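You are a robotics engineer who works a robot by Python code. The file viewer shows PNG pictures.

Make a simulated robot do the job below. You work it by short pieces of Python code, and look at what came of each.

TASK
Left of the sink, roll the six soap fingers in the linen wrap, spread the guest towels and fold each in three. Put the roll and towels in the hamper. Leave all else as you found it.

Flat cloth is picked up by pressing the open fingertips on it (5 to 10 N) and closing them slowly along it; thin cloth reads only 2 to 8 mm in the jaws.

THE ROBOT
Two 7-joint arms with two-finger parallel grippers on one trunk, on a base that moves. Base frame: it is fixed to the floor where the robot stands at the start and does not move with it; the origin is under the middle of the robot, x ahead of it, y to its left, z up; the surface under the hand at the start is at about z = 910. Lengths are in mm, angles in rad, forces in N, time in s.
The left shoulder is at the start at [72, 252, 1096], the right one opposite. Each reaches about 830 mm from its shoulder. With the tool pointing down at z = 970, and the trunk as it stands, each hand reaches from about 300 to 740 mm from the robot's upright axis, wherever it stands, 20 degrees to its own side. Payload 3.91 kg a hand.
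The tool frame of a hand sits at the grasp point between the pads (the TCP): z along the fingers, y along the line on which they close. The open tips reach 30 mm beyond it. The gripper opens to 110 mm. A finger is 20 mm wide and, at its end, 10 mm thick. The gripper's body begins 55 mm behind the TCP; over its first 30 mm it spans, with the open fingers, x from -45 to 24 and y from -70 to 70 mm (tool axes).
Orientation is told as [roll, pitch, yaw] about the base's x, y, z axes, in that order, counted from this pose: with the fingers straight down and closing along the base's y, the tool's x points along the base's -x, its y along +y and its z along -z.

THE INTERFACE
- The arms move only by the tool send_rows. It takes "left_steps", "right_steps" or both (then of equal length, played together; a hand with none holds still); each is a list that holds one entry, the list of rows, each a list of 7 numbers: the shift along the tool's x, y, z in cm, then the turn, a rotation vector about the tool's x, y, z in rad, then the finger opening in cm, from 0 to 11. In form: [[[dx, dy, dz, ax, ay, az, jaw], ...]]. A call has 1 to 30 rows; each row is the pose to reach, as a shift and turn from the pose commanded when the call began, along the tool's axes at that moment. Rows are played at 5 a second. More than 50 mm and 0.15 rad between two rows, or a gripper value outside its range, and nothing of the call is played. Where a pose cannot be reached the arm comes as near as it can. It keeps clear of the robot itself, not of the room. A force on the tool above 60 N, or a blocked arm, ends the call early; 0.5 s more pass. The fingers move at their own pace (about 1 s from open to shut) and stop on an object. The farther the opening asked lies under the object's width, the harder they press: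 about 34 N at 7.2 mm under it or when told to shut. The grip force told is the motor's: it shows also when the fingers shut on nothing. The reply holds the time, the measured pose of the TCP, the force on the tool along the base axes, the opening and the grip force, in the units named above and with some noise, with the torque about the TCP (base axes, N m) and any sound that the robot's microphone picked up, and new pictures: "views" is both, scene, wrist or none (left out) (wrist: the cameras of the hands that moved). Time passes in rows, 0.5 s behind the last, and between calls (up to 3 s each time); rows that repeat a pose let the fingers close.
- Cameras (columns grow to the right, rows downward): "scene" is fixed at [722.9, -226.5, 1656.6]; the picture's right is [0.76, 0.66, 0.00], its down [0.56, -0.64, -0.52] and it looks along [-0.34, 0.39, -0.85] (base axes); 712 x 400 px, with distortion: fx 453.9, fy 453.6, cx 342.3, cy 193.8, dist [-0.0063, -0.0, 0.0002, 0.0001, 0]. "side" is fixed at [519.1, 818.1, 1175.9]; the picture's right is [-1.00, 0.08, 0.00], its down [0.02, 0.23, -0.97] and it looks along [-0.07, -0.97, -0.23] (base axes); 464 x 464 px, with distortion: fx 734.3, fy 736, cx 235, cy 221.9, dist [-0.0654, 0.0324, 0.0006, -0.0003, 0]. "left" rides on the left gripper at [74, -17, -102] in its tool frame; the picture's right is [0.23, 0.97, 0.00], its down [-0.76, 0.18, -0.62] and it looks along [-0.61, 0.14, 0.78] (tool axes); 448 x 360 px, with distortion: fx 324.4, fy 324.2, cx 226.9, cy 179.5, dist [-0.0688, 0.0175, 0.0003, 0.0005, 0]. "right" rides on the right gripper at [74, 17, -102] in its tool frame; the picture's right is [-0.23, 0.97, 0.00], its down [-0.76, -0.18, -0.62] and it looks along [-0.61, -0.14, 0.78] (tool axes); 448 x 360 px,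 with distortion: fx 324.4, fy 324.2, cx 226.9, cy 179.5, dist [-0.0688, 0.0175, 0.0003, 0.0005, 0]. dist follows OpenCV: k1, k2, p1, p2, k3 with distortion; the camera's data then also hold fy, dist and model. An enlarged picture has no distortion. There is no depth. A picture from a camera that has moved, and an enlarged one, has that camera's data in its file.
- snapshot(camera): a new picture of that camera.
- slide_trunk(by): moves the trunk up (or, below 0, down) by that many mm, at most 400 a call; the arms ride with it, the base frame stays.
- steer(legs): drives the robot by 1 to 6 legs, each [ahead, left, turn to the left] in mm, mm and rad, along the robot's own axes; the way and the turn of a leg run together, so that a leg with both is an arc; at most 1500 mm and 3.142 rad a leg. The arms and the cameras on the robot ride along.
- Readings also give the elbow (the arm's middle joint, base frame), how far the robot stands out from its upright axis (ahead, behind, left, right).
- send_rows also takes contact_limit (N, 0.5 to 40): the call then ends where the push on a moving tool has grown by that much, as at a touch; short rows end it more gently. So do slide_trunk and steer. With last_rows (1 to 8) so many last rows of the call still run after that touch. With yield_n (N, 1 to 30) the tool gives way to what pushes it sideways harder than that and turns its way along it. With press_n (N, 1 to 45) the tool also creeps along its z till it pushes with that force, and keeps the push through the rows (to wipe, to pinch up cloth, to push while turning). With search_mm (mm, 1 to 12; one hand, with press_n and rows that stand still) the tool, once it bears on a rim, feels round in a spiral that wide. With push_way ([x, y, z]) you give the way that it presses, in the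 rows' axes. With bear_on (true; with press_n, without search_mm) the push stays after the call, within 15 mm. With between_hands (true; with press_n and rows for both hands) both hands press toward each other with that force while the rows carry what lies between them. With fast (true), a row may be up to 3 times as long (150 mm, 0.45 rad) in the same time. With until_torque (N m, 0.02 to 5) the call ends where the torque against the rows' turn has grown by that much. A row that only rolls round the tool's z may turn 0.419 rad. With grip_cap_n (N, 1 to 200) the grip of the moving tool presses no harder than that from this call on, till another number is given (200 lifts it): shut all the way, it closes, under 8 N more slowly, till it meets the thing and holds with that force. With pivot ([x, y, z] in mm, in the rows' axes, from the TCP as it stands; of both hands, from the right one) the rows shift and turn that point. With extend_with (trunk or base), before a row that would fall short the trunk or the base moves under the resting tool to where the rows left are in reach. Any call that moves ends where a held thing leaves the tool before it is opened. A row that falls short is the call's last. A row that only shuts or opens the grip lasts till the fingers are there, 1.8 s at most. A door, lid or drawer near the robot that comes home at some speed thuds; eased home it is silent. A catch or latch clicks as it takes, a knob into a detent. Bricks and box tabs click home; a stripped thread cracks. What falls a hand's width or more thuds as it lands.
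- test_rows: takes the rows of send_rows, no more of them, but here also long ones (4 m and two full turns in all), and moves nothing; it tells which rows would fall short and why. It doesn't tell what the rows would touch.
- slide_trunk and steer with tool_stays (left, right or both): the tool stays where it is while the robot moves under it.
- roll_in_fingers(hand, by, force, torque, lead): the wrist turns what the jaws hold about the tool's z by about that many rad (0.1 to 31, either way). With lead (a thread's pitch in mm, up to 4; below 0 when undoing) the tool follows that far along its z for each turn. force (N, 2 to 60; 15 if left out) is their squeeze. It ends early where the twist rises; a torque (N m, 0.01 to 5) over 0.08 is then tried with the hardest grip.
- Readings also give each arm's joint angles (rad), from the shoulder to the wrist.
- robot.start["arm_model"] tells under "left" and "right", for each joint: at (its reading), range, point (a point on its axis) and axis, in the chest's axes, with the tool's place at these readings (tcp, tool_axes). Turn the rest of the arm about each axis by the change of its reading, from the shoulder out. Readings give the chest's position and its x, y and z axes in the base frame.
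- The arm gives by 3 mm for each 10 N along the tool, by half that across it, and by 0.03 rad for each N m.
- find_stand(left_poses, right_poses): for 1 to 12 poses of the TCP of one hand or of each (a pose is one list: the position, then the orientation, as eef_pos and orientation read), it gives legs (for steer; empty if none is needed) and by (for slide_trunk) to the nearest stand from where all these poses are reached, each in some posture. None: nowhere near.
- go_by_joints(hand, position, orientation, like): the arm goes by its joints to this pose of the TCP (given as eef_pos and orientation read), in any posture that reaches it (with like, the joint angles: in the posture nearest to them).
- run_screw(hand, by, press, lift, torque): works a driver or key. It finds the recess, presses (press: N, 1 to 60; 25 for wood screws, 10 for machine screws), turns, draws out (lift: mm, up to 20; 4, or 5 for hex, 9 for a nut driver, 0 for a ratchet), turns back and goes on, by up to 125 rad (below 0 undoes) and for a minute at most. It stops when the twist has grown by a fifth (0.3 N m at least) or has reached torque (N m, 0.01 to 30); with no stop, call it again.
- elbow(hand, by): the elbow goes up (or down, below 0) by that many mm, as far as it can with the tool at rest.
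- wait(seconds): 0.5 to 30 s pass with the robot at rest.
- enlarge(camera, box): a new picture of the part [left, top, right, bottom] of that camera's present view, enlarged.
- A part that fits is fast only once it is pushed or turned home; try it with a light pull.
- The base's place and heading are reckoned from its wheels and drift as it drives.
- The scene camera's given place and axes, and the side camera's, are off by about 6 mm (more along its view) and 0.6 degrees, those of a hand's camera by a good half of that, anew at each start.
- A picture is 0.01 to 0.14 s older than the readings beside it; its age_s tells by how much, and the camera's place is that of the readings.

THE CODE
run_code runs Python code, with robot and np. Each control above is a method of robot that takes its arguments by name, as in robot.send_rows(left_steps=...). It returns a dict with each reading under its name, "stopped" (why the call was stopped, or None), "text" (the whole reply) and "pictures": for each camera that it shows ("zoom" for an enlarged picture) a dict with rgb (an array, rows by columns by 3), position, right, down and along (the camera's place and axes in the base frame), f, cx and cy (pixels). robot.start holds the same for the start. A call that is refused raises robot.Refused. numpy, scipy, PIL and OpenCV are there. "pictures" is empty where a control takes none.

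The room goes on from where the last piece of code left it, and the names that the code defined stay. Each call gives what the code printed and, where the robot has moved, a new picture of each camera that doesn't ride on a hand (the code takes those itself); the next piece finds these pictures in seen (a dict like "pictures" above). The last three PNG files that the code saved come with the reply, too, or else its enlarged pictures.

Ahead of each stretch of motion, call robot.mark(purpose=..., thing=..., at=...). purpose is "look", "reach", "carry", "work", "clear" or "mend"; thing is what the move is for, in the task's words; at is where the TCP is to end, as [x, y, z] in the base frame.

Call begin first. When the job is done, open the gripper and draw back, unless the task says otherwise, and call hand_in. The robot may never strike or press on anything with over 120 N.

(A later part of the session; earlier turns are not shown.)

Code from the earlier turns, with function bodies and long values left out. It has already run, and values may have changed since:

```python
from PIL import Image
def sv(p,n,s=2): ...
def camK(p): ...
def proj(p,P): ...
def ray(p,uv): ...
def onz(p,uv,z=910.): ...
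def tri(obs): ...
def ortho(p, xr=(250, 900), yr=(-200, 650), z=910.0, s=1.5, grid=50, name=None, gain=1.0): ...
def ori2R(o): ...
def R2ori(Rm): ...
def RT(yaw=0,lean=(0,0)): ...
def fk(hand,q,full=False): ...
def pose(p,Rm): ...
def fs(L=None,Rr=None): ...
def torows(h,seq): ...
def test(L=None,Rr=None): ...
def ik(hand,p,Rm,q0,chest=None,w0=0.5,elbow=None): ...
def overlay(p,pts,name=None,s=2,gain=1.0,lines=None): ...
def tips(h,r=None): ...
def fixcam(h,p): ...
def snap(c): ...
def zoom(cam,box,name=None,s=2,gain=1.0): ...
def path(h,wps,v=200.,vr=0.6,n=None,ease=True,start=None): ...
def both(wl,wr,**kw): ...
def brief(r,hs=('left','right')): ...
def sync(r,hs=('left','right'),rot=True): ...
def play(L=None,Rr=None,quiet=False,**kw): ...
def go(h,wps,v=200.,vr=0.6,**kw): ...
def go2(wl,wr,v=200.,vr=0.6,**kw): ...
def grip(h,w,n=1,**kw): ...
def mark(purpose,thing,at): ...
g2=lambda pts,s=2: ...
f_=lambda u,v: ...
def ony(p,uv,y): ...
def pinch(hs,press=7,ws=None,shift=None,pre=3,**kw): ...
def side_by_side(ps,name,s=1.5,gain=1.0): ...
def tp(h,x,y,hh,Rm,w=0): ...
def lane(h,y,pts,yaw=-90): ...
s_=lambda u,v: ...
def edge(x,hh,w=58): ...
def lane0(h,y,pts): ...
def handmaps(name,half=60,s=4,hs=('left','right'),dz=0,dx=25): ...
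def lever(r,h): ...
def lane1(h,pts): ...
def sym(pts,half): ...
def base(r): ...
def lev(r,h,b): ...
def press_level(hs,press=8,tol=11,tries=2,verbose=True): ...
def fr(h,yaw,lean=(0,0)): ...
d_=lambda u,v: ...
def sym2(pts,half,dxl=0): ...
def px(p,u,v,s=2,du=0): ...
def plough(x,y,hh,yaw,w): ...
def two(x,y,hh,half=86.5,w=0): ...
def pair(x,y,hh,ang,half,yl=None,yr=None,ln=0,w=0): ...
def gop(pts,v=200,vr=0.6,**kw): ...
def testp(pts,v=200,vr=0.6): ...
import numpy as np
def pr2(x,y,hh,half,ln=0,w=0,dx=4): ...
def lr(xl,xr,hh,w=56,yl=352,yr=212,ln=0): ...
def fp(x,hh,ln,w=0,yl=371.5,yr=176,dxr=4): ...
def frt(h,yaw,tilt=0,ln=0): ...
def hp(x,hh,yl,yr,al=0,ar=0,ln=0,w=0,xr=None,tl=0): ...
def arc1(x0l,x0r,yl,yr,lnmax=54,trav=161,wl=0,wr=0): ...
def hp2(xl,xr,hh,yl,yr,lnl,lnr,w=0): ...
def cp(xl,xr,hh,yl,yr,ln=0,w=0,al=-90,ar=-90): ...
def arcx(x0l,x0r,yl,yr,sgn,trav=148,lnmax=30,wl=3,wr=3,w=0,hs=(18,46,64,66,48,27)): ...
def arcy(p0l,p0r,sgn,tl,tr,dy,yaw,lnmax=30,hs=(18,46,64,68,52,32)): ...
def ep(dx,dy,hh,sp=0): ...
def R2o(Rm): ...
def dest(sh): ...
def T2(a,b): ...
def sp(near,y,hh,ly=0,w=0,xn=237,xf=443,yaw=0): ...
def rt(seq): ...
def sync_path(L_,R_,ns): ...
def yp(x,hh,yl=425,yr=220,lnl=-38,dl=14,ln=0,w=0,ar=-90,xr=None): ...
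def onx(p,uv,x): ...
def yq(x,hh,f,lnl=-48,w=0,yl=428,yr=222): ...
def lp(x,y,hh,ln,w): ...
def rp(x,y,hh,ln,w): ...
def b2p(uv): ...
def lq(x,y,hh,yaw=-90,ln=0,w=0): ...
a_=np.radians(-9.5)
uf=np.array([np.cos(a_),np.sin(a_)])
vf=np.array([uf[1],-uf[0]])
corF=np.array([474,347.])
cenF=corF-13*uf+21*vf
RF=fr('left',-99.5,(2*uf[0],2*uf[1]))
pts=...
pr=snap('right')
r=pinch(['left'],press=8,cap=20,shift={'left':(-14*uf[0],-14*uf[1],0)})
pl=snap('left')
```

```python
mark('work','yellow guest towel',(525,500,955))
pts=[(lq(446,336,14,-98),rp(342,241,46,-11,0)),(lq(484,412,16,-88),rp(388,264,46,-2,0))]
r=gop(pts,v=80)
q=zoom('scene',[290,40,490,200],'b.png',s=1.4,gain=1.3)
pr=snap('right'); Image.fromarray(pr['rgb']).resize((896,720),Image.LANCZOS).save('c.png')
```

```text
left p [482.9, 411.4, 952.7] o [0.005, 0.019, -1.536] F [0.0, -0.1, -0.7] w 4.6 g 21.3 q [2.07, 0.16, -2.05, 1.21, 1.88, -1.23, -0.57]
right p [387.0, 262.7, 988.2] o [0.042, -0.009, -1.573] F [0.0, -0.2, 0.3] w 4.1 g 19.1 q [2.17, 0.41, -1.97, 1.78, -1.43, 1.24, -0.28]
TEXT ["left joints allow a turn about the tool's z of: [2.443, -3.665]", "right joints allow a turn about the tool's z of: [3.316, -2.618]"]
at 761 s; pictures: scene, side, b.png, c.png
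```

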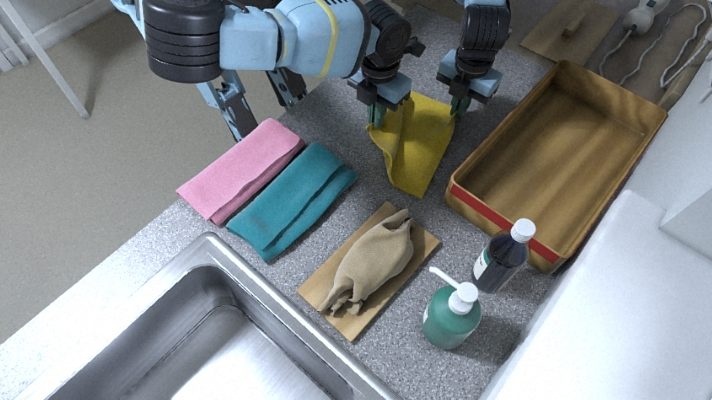

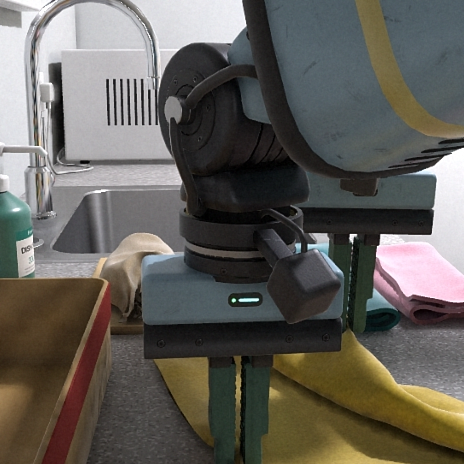

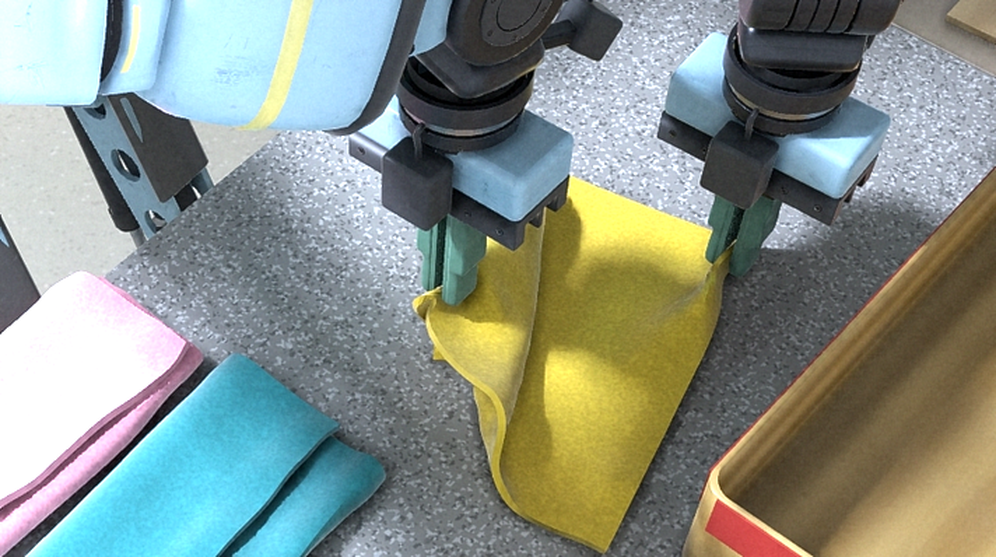

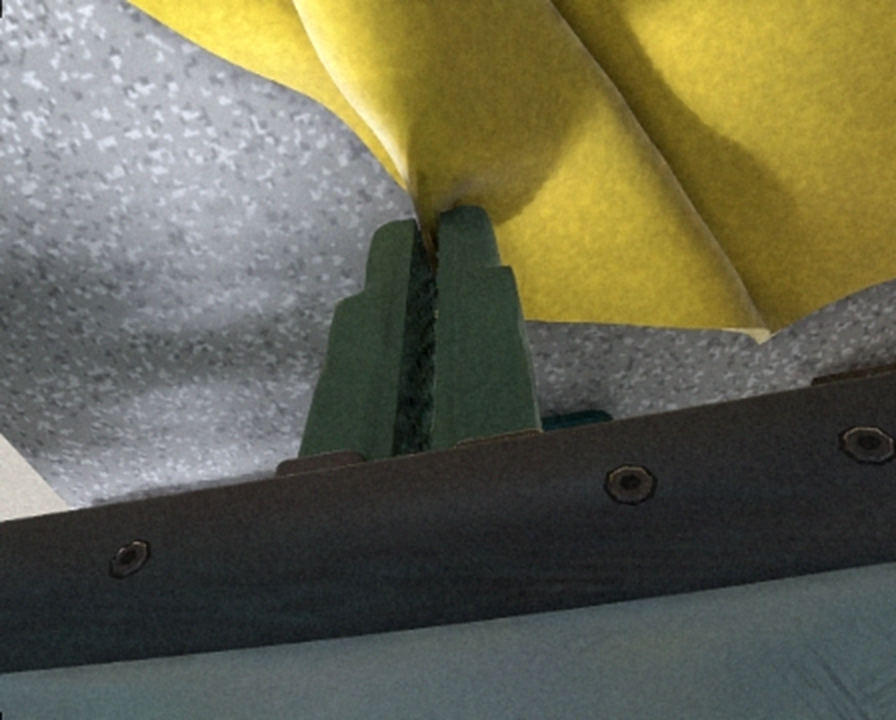

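```python
pts=[(lq(497,496,16,-78),rp(390,265,42,0,0))]
r=gop(pts,v=80)
q=zoom('scene',[290,20,520,200],'b.png',s=1.4,gain=1.3)
pr=snap('right'); Image.fromarray(pr['rgb']).resize((896,720),Image.LANCZOS).save('c.png')
q4=zoom('scene',[350,105,400,155],'a.png',s=1.3,gain=1.5)
```

```text
left p [495.6, 496.0, 952.1] o [-0.001, 0.016, -1.359] F [0.2, -0.1, -0.5] w 4.6 g 21.1 q [2.09, 0.33, -2.09, 1.27, 1.88, -1.21, -0.52]
right p [390.2, 264.3, 983.9] o [0.004, -0.011, -1.572] F [0.0, -0.1, 0.2] w 4.1 g 18.9 q [2.15, 0.4, -1.97, 1.73, -1.39, 1.25, -0.32]
TEXT ["left joints allow a turn about the tool's z of: [2.443, -3.665]", "right joints allow a turn about the tool's z of: [3.491, -2.618]"]
at 763 s; pictures: scene, side, b.png, c.png, a.png
```

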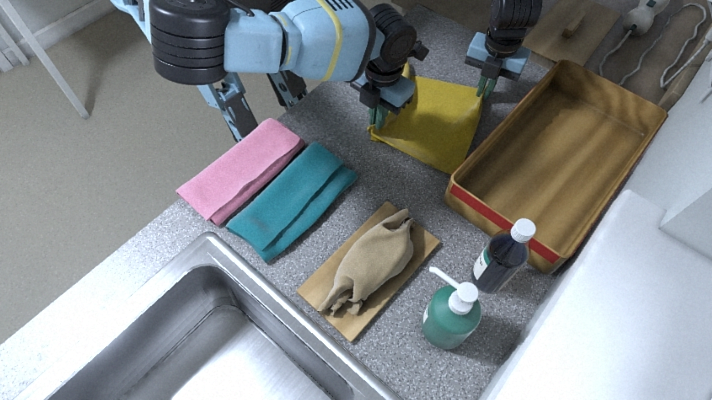

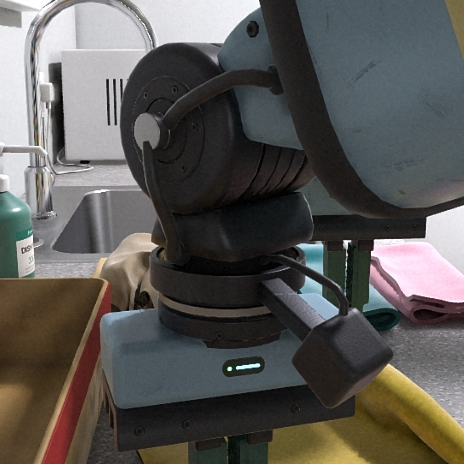

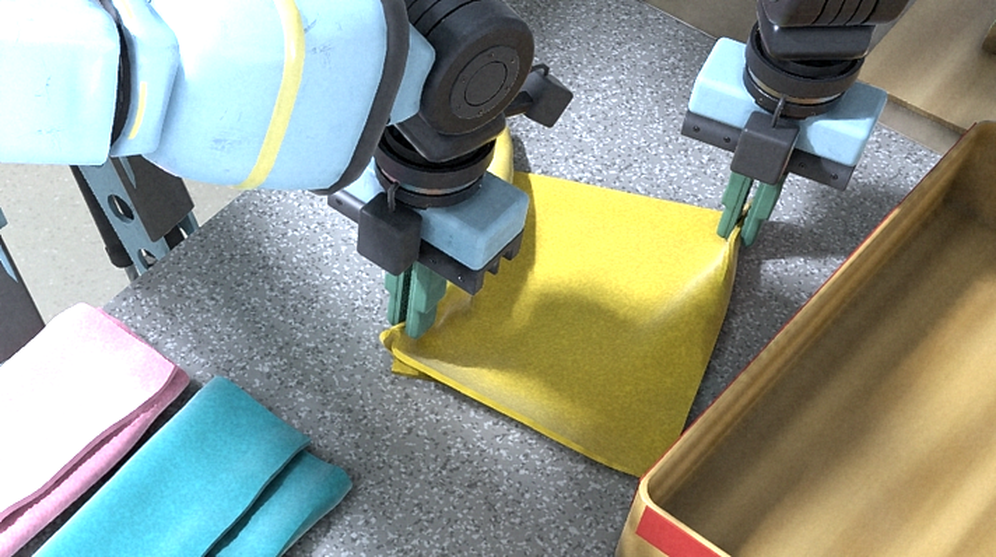

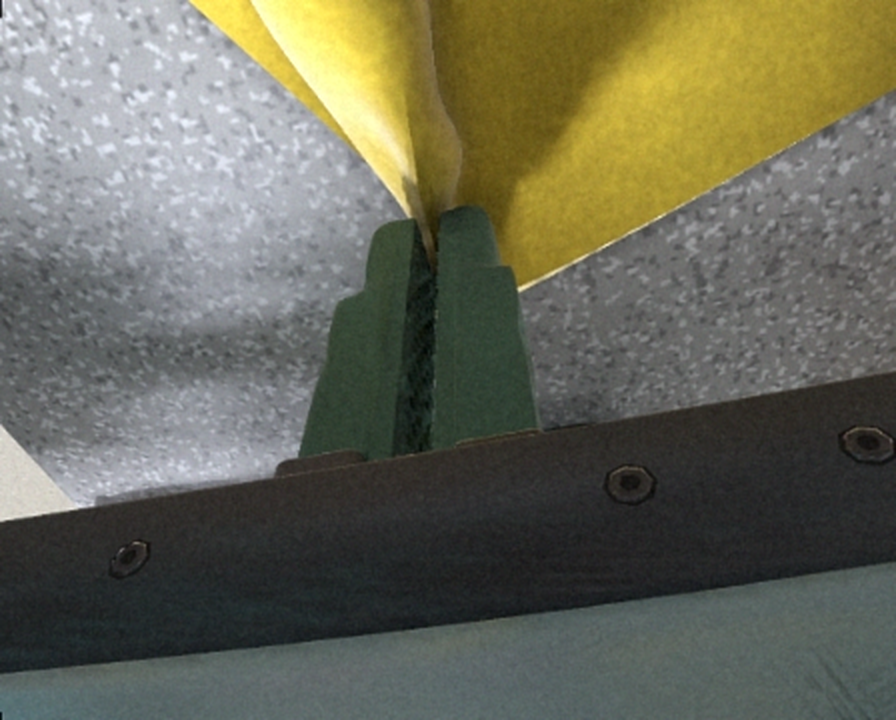

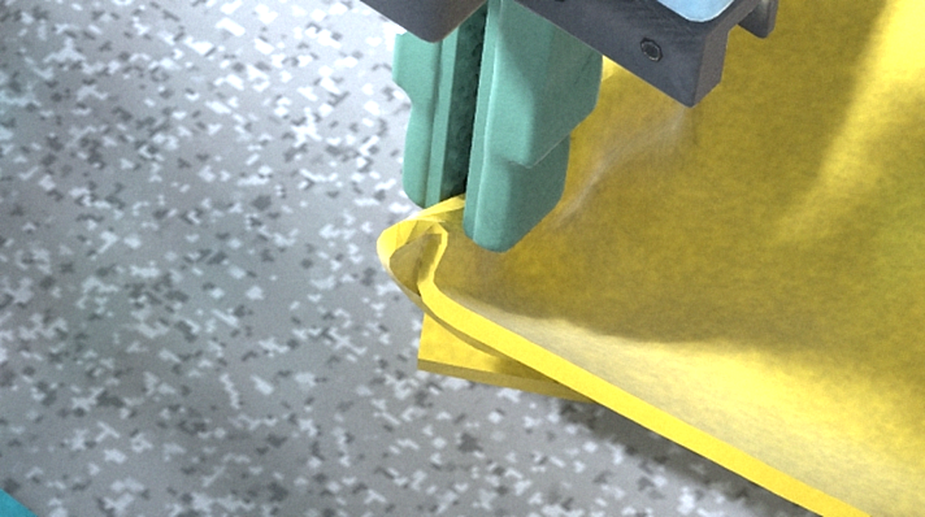

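```python
print(onz(q4,np.array((420,362))/1.3,915),onz(q4,np.array((585,395))/1.3,915))
pts=[(lq(500,502,14,-78),rp(420,276,52,0,0)),(lq(510,512,10,-78),rp(455,290,40,0,0))]
r=gop(pts,v=80)
q=zoom('scene',[290,20,520,200],'b.png',s=1.4,gain=1.3)
pr=snap('right'); Image.fromarray(pr['rgb']).resize((896,720),Image.LANCZOS).save('c.png')
```

```text
[[385.31 252.58 915.  ]] [[415.32 267.64 915.  ]]
left p [509.1, 512.1, 946.0] o [-0.001, 0.016, -1.359] F [0.3, -0.1, -0.2] w 4.6 g 21.5 q [2.06, 0.34, -2.08, 1.2, 1.88, -1.22, -0.59]
right p [455.7, 289.4, 982.1] o [0.0, -0.01, -1.573] F [0.1, -0.2, 0.4] w 4.1 g 19.0 q [2.08, 0.25, -1.93, 1.38, -1.35, 1.31, -0.51]
TEXT ["left joints allow a turn about the tool's z of: [2.443, -3.665]", "right joints allow a turn about the tool's z of: [3.665, -2.443]"]
at 765 s; pictures: scene, side, b.png, c.png
```

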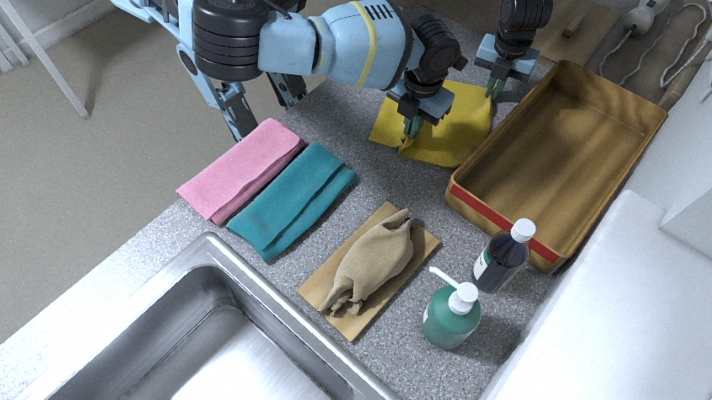

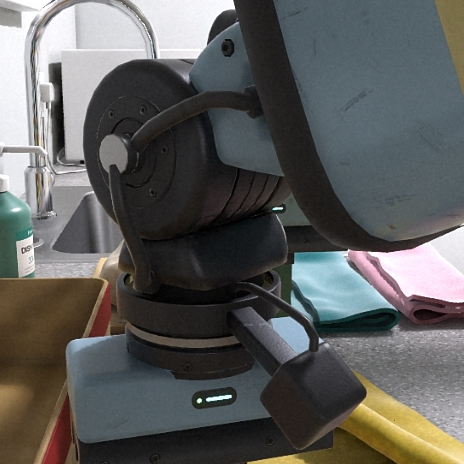

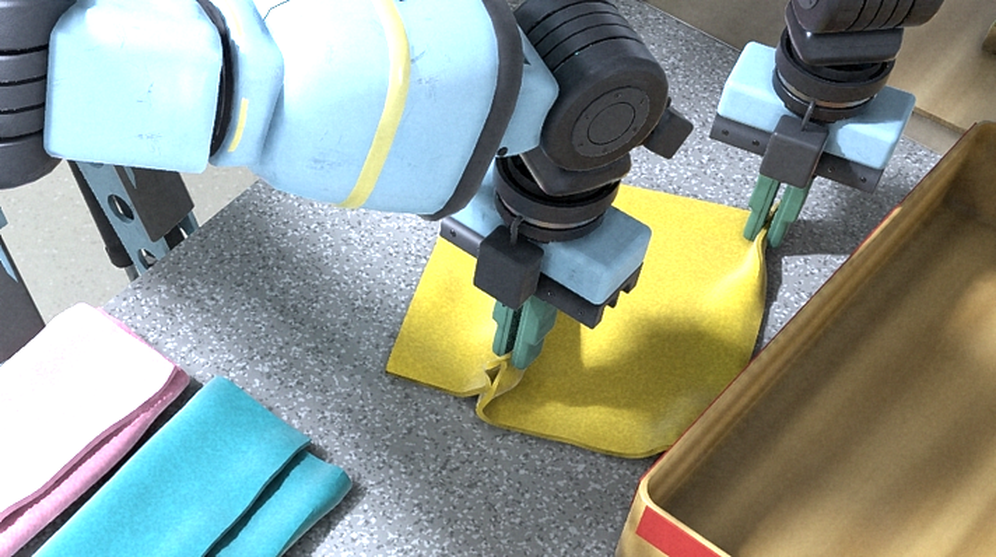

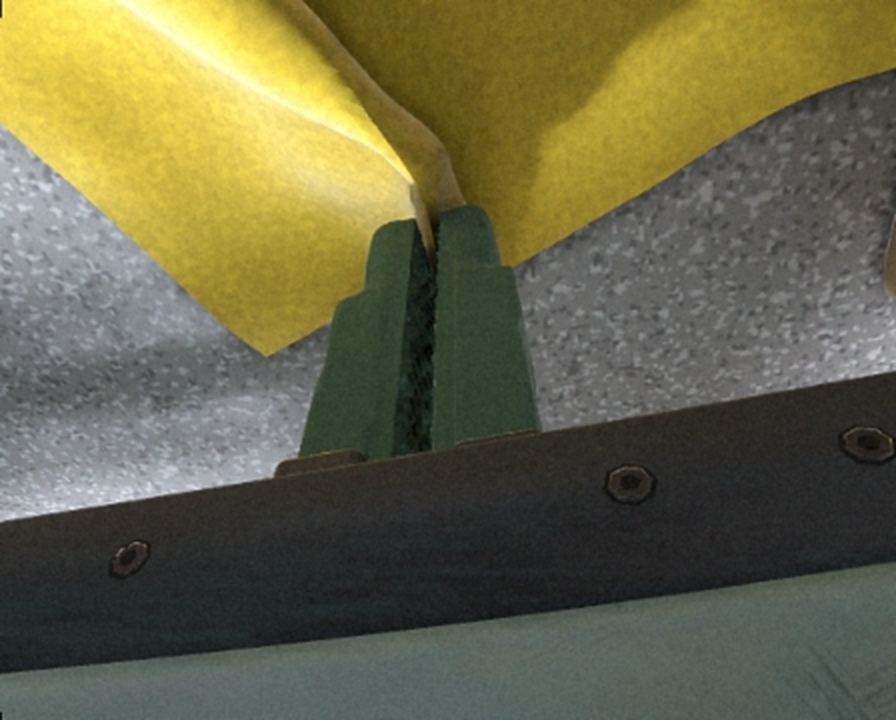

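```python
def rq(x,y,hh,yaw=-90,ln=0,w=0): return tp('right',x,y,hh,fr('right',yaw,(ln,0)),w)
mark('reach','yellow guest towel',(395,272,1020))
pts=[(lq(511,513,8,-78,0,0),rq(468,294,32,-90,0,0)),(lq(516,514,10,-78,0,26),rq(470,295,34,-88,0,26)),(lq(514,514,48,-78,0,34),rq(464,293,74,-82,0,34)),
     (lq(420,495,84,-72,0,34),rq(420,280,82,-72,0,34)),(lq(310,470,76,-68,0,34),rq(392,274,72,-66,0,34))]
print(testp(pts))
r=gop(pts,v=170)
handmaps('a.png',half=90,s=3.5,dz=3,dx=10)
q=zoom('scene',[290,20,520,200],'b.png',s=1.4,gain=1.3)
```

```text
(9, 'every row is in reach')
left p [309.5, 469.1, 1012.4] o [0.005, 0.016, -1.185] F [0.2, 0.2, -0.6] w 34.4 g 0.1 q [2.38, 0.49, -2.11, 2.08, 1.81, -1.13, 0.24]
right p [392.3, 273.8, 1013.3] o [-0.002, -0.011, -1.156] F [0.2, -0.1, 0.3] w 33.1 g 0.2 q [2.15, 0.39, -1.9, 1.7, -1.36, 1.32, -0.74]
TEXT ["left joints allow a turn about the tool's z of: [3.142, -2.967]", "right joints allow a turn about the tool's z of: [4.014, -2.269]"]
at 767 s; pictures: scene, side, a.png, b.png
```

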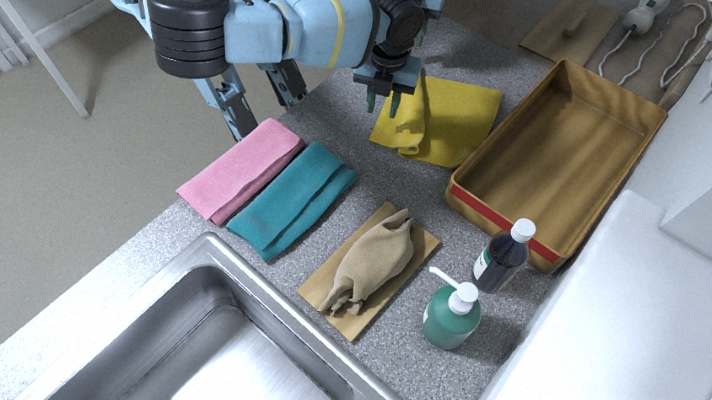

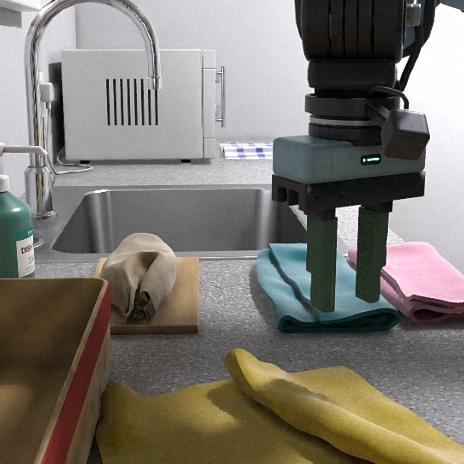

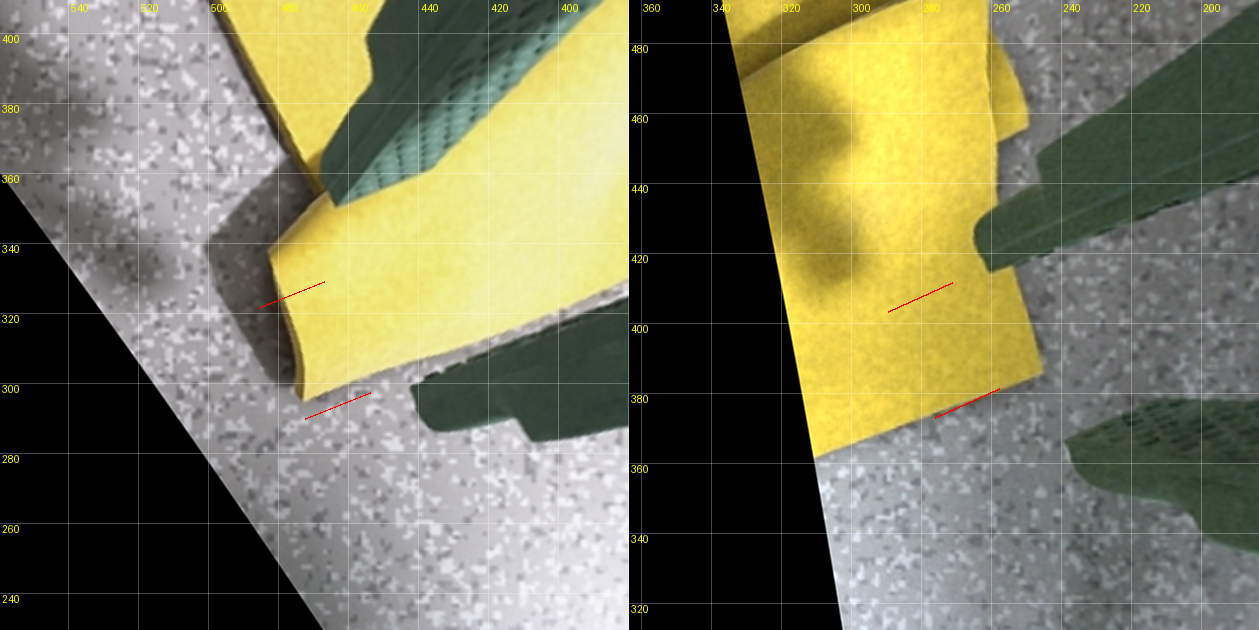

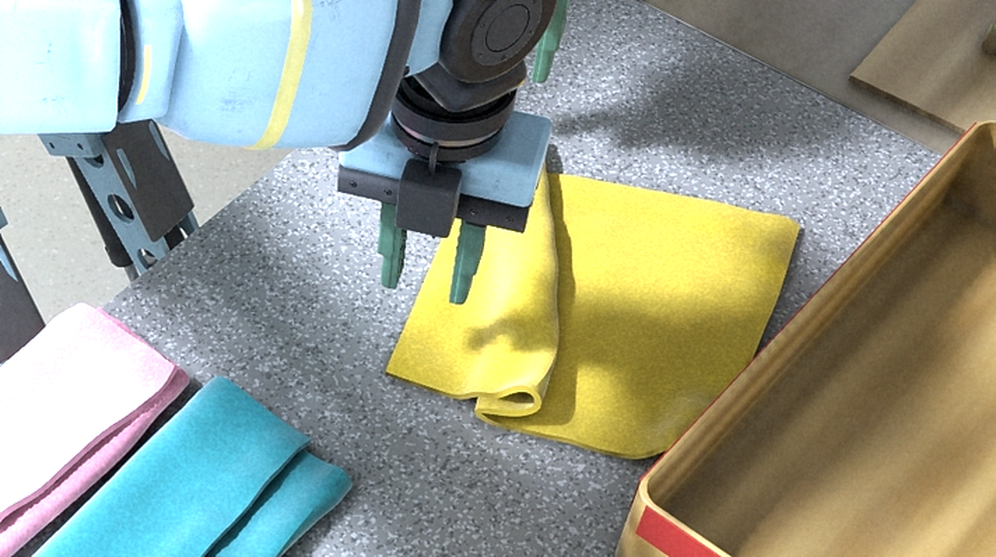

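```python
pl=snap('left'); Image.fromarray(pl['rgb']).resize((896,720),Image.LANCZOS).save('a.png')
q3=zoom('left',[190,30,330,170],'b.png',s=1.4)
z=zoom('side',[300,340,464,464],'c.png',s=1.4)
```

```text
at 767 s; pictures: a.png, b.png, c.png
```

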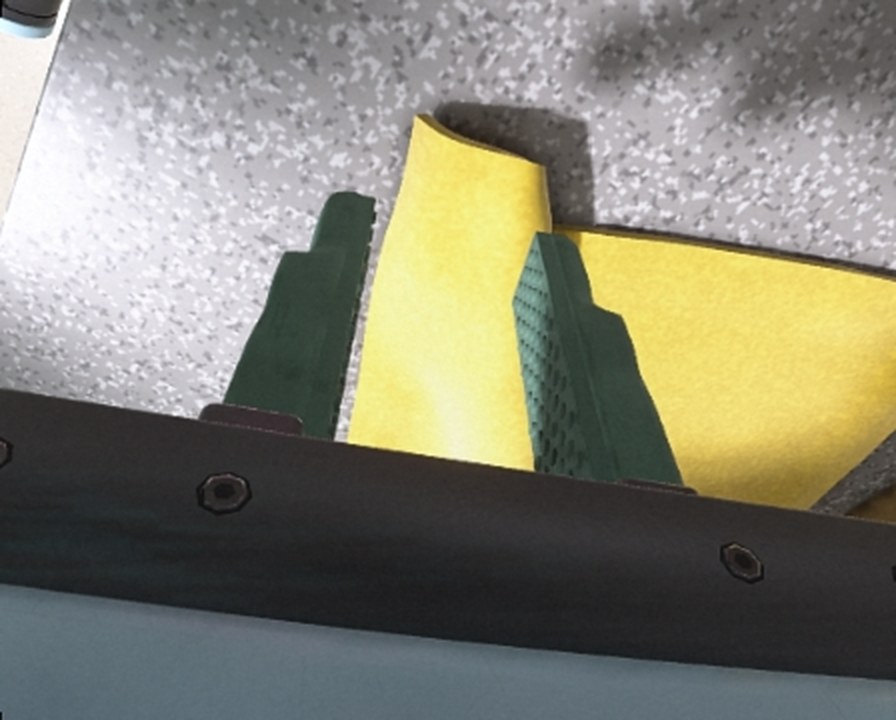

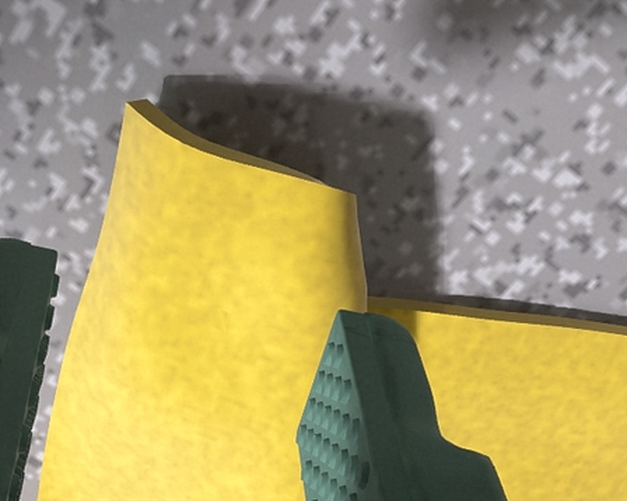

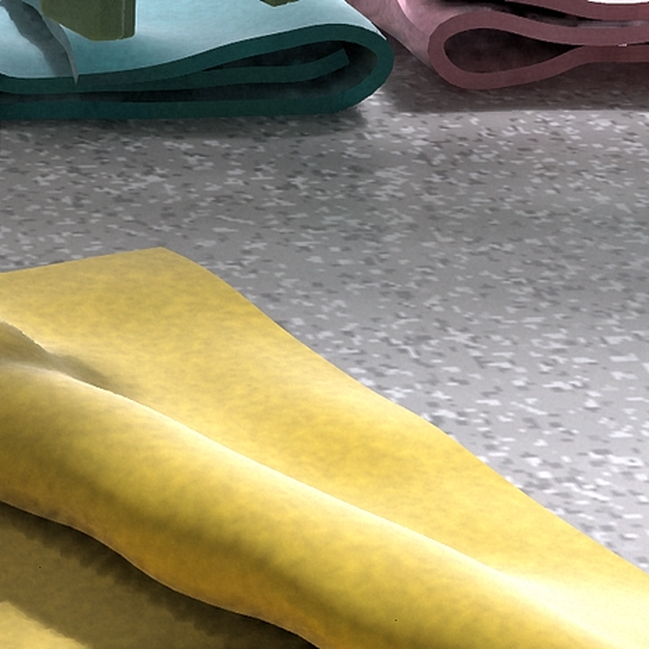

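```python
ur=np.array([np.cos(np.radians(20)),np.sin(np.radians(20))])
RN=fr('right',-70,(-2*ur[0],-2*ur[1]))
mark('reach','yellow guest towel',(391,268,950))
r=go('right',[tp('right',391,268,30,RN,34),tp('right',391,268,10,RN,34)],v=130)
r=pinch(['right'],press=8,cap=20,shift={'right':(14*ur[0],14*ur[1],0)})
sync(r,('right',),rot=False)
pr=snap('right'); Image.fromarray(pr['rgb']).resize((896,720),Image.LANCZOS).save('c.png')
```

```text
right p [390.3, 266.6, 951.5] o [0.037, -0.01, -1.225] F [0.3, -0.4, 0.2] w 33.1 g 0.1 q [2.06, 0.4, -1.97, 1.73, -1.51, 1.21, -0.62]
TEXT ["right joints allow a turn about the tool's z of: [3.665, -2.269]"]
right p [403.6, 272.0, 946.5] o [0.037, -0.009, -1.227] F [-1.0, -1.4, 6.6] w 4.4 g 21.6 q [2.04, 0.37, -1.96, 1.66, -1.5, 1.21, -0.65]
TEXT ["right joints allow a turn about the tool's z of: [3.665, -2.269]"]
at 771 s; pictures: scene, side, c.png
```

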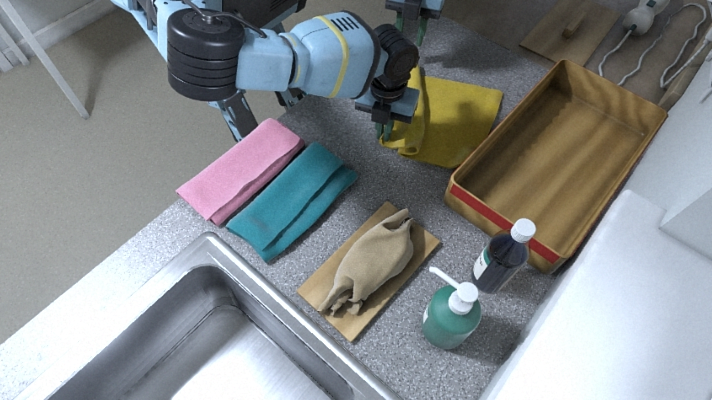

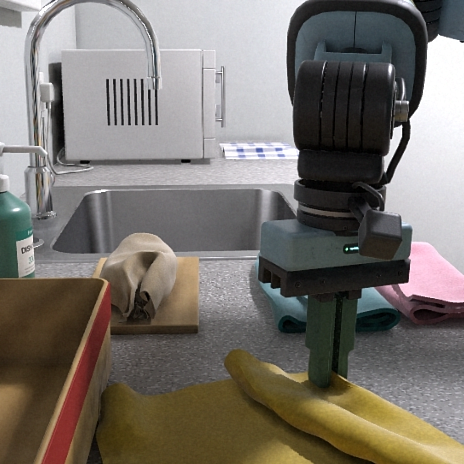

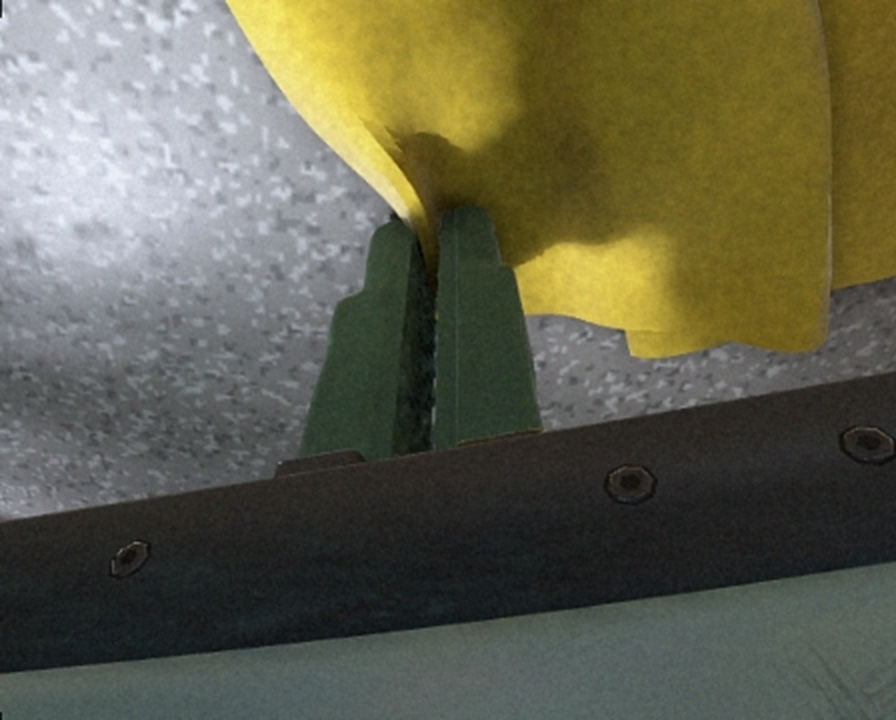

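```python
mark('work','yellow guest towel',(243,232,958))
pts=[(lq(305,468,76,-70,0,34),rq(392,268,22,-70,-2)),(lq(280,456,74,-78,0,34),rq(310,242,30,-78,0)),(lq(255,445,72,-86,0,34),rq(243,232,14,-88,0))]
r=gop(pts,v=110)
handmaps('a.png',half=100,s=3.2,dz=3,dx=30)
q=zoom('scene',[270,20,520,210],None)
im=ortho(q,xr=(170,600),yr=(150,560),z=914,s=2.2,grid=50,name='b.png',gain=1.2)
```

```text
left p [254.2, 443.7, 1008.5] o [0.002, 0.019, -1.498] F [0.3, 0.1, -0.5] w 34.4 g 0.0 q [2.4, 0.42, -2.06, 2.23, 1.78, -1.11, 0.15]
right p [243.1, 232.6, 954.4] o [0.005, -0.012, -1.541] F [0.2, -0.1, 0.2] w 4.3 g 21.5 q [2.14, 0.56, -2.01, 2.3, -1.64, 1.22, 0.1]
TEXT ["left joints allow a turn about the tool's z of: [3.142, -3.142]", "right joints allow a turn about the tool's z of: [2.793, -2.967]"]
at 774 s; pictures: scene, side, a.png, b.png
```

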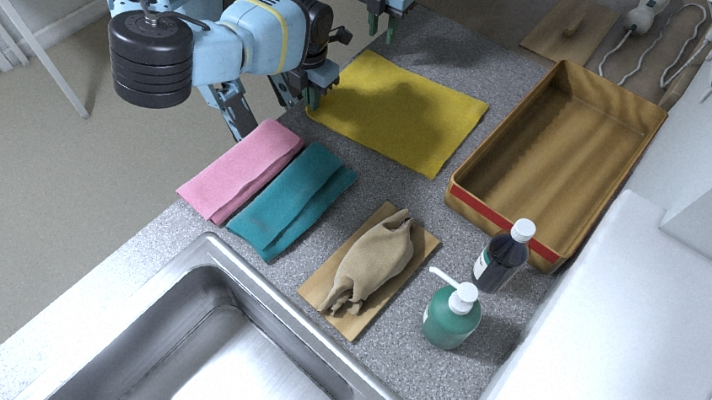

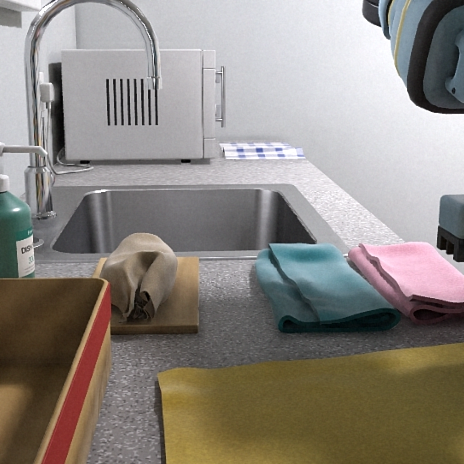

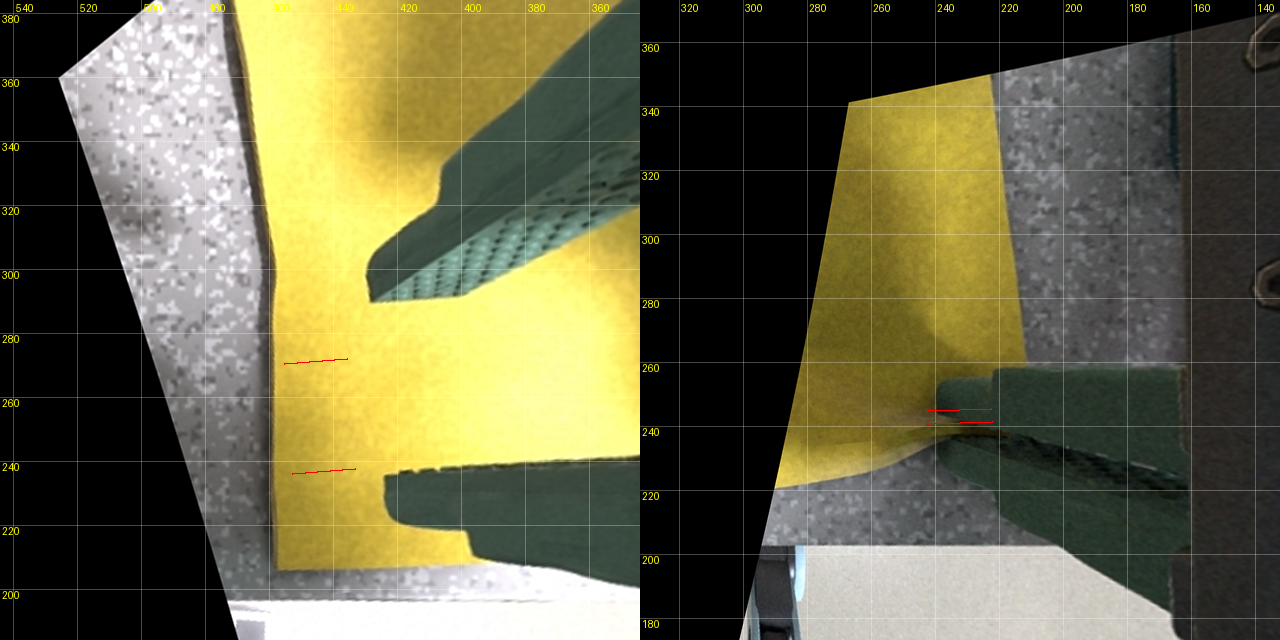

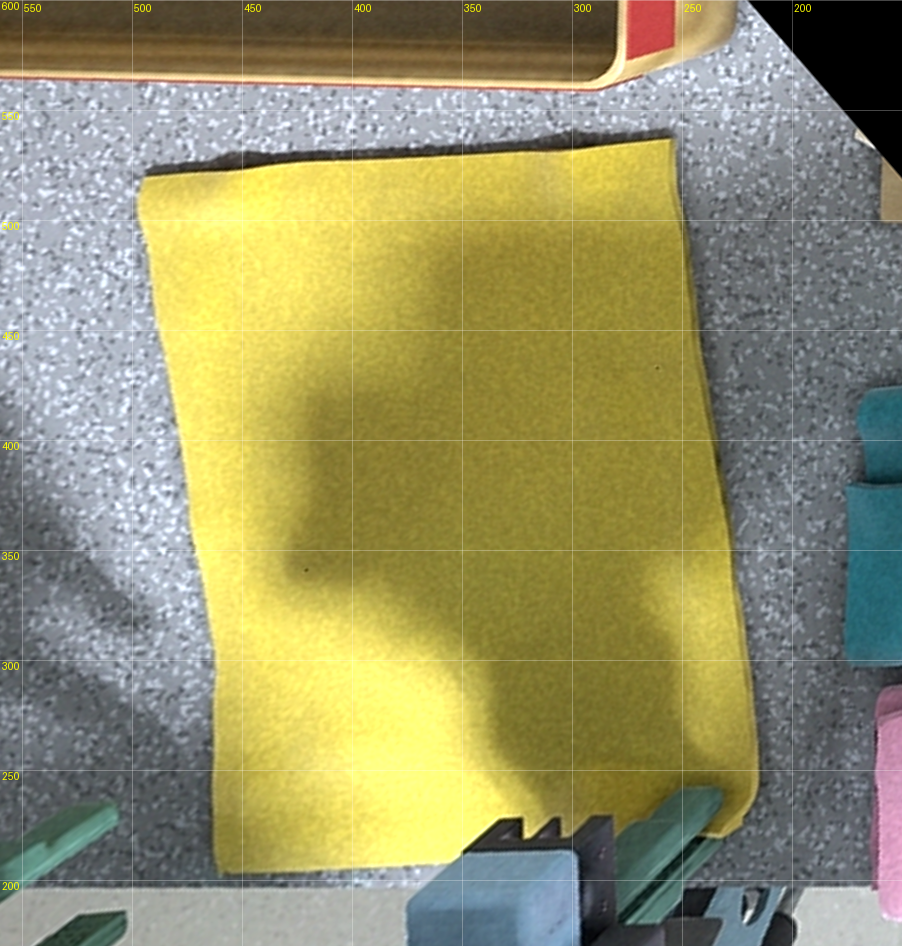

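```python
mark('reach','yellow guest towel',(527,272,985))
pts=[(lq(255,445,72,-86,0,34),rq(241,232,9,-88,0,0)),(lq(262,446,72,-86,0,34),rq(236,232,11,-88,0,28)),(lq(290,450,72,-86,0,34),rq(240,233,50,-88,0,34)),
     (lq(440,464,66,-86,1,34),rq(440,262,66,-86,1,34)),(lq(505,469,42,-86,2,34),rq(526,272,42,-86,2,34))]
print(testp(pts))
r=gop(pts,v=200)
handmaps('a.png',half=60,s=5,dz=3,dx=0)
z=zoom('side',[60,230,330,464],'b.png',s=1.3)
```

```text
(12, 'every row is in reach')
left p [504.8, 468.8, 978.8] o [-0.035, 0.017, -1.499] F [0.4, 0.0, -0.5] w 34.4 g 0.1 q [2.08, 0.25, -2.03, 1.15, 1.92, -1.31, -0.69]
right p [526.8, 271.0, 983.4] o [-0.032, -0.009, -1.508] F [-0.1, -0.2, 0.0] w 33.9 g 0.0 q [1.98, 0.13, -1.86, 0.92, -1.33, 1.43, -0.88]
TEXT ["left joints allow a turn about the tool's z of: [2.269, -3.84]", "right joints allow a turn about the tool's z of: [4.014, -2.094]"]
at 776 s; pictures: scene, side, a.png, b.png
```

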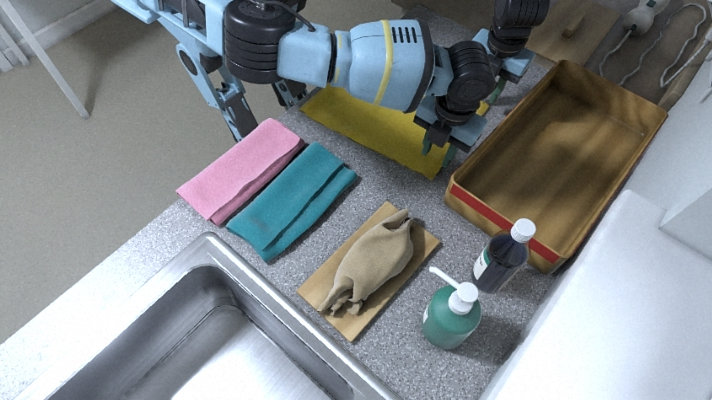

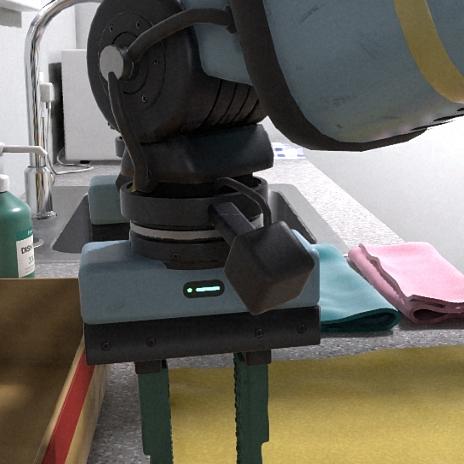

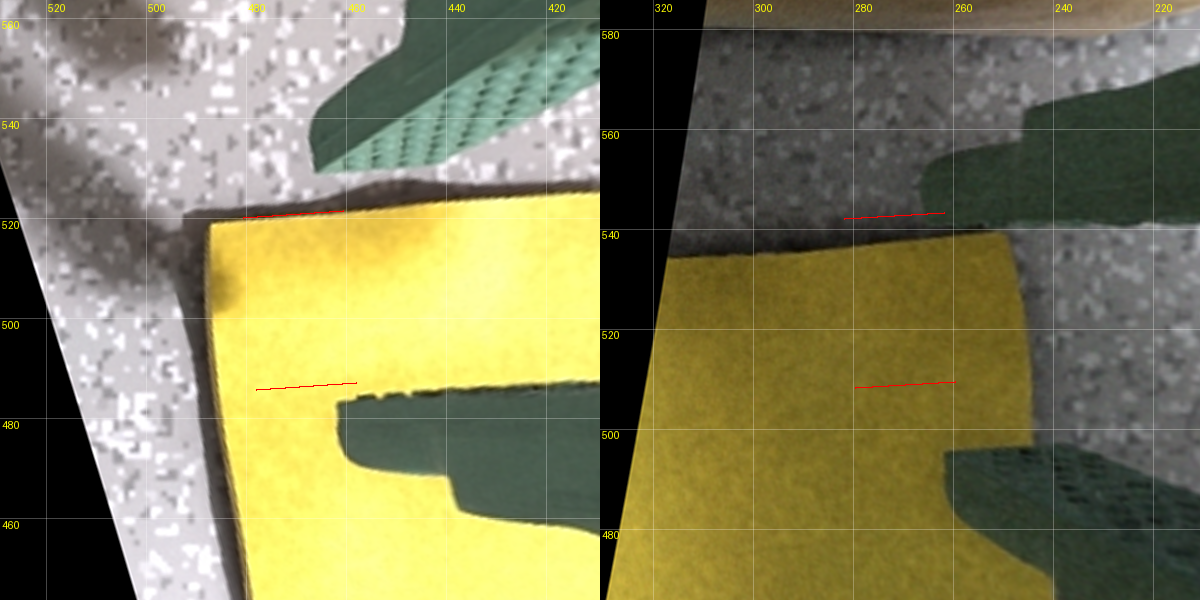

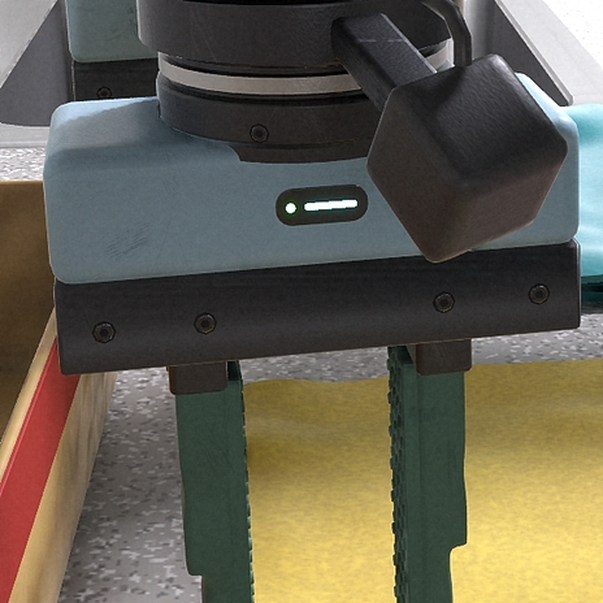

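```python
r=gop([(lq(509,467,10,-86,2,34),rq(525,270,10,-86,2,34))],v=100)
sh=(-14*0.998,-14*0.07,0)
r=pinch(['left','right'],press=8,cap=20,shift={'left':sh,'right':sh})
sync(r,rot=False)
pr=snap('right'); pl=snap('left')
W=Image.new('RGB',(896*2,720))
W.paste(Image.fromarray(pl['rgb']).resize((896,720),Image.LANCZOS),(0,0)); W.paste(Image.fromarray(pr['rgb']).resize((896,720),Image.LANCZOS),(896,0)); W.save('b.png')
print(tips('left').mean(0),tips('right').mean(0))
```

```text
left p [508.9, 467.2, 946.5] o [-0.035, 0.017, -1.499] F [0.4, 0.0, -0.3] w 34.4 g 0.1 q [2.03, 0.22, -2.05, 1.1, 1.92, -1.26, -0.71]
right p [526.7, 269.0, 950.7] o [-0.029, -0.008, -1.51] F [0.2, -0.4, 0.3] w 33.9 g 0.1 q [1.93, 0.13, -1.87, 0.91, -1.35, 1.38, -0.88]
TEXT ["left joints allow a turn about the tool's z of: [2.269, -3.84]", "right joints allow a turn about the tool's z of: [4.014, -2.094]"]
left p [495.2, 465.4, 941.7] o [-0.031, 0.021, -1.496] F [2.2, -0.5, 7.0] w 4.5 g 21.0 q [2.04, 0.25, -2.05, 1.18, 1.89, -1.25, -0.65]
right p [512.1, 268.9, 945.6] o [-0.037, -0.009, -1.506] F [0.1, 0.4, 7.8] w 4.7 g 21.5 q [1.93, 0.16, -1.88, 1.0, -1.36, 1.36, -0.83]
TEXT ["left joints allow a turn about the tool's z of: [2.269, -3.84]", "right joints allow a turn about the tool's z of: [3.84, -2.094]"]
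[494.23 465.96 911.72] [511.01 268.56 915.62]
at 780 s; pictures: scene, side, b.png
```

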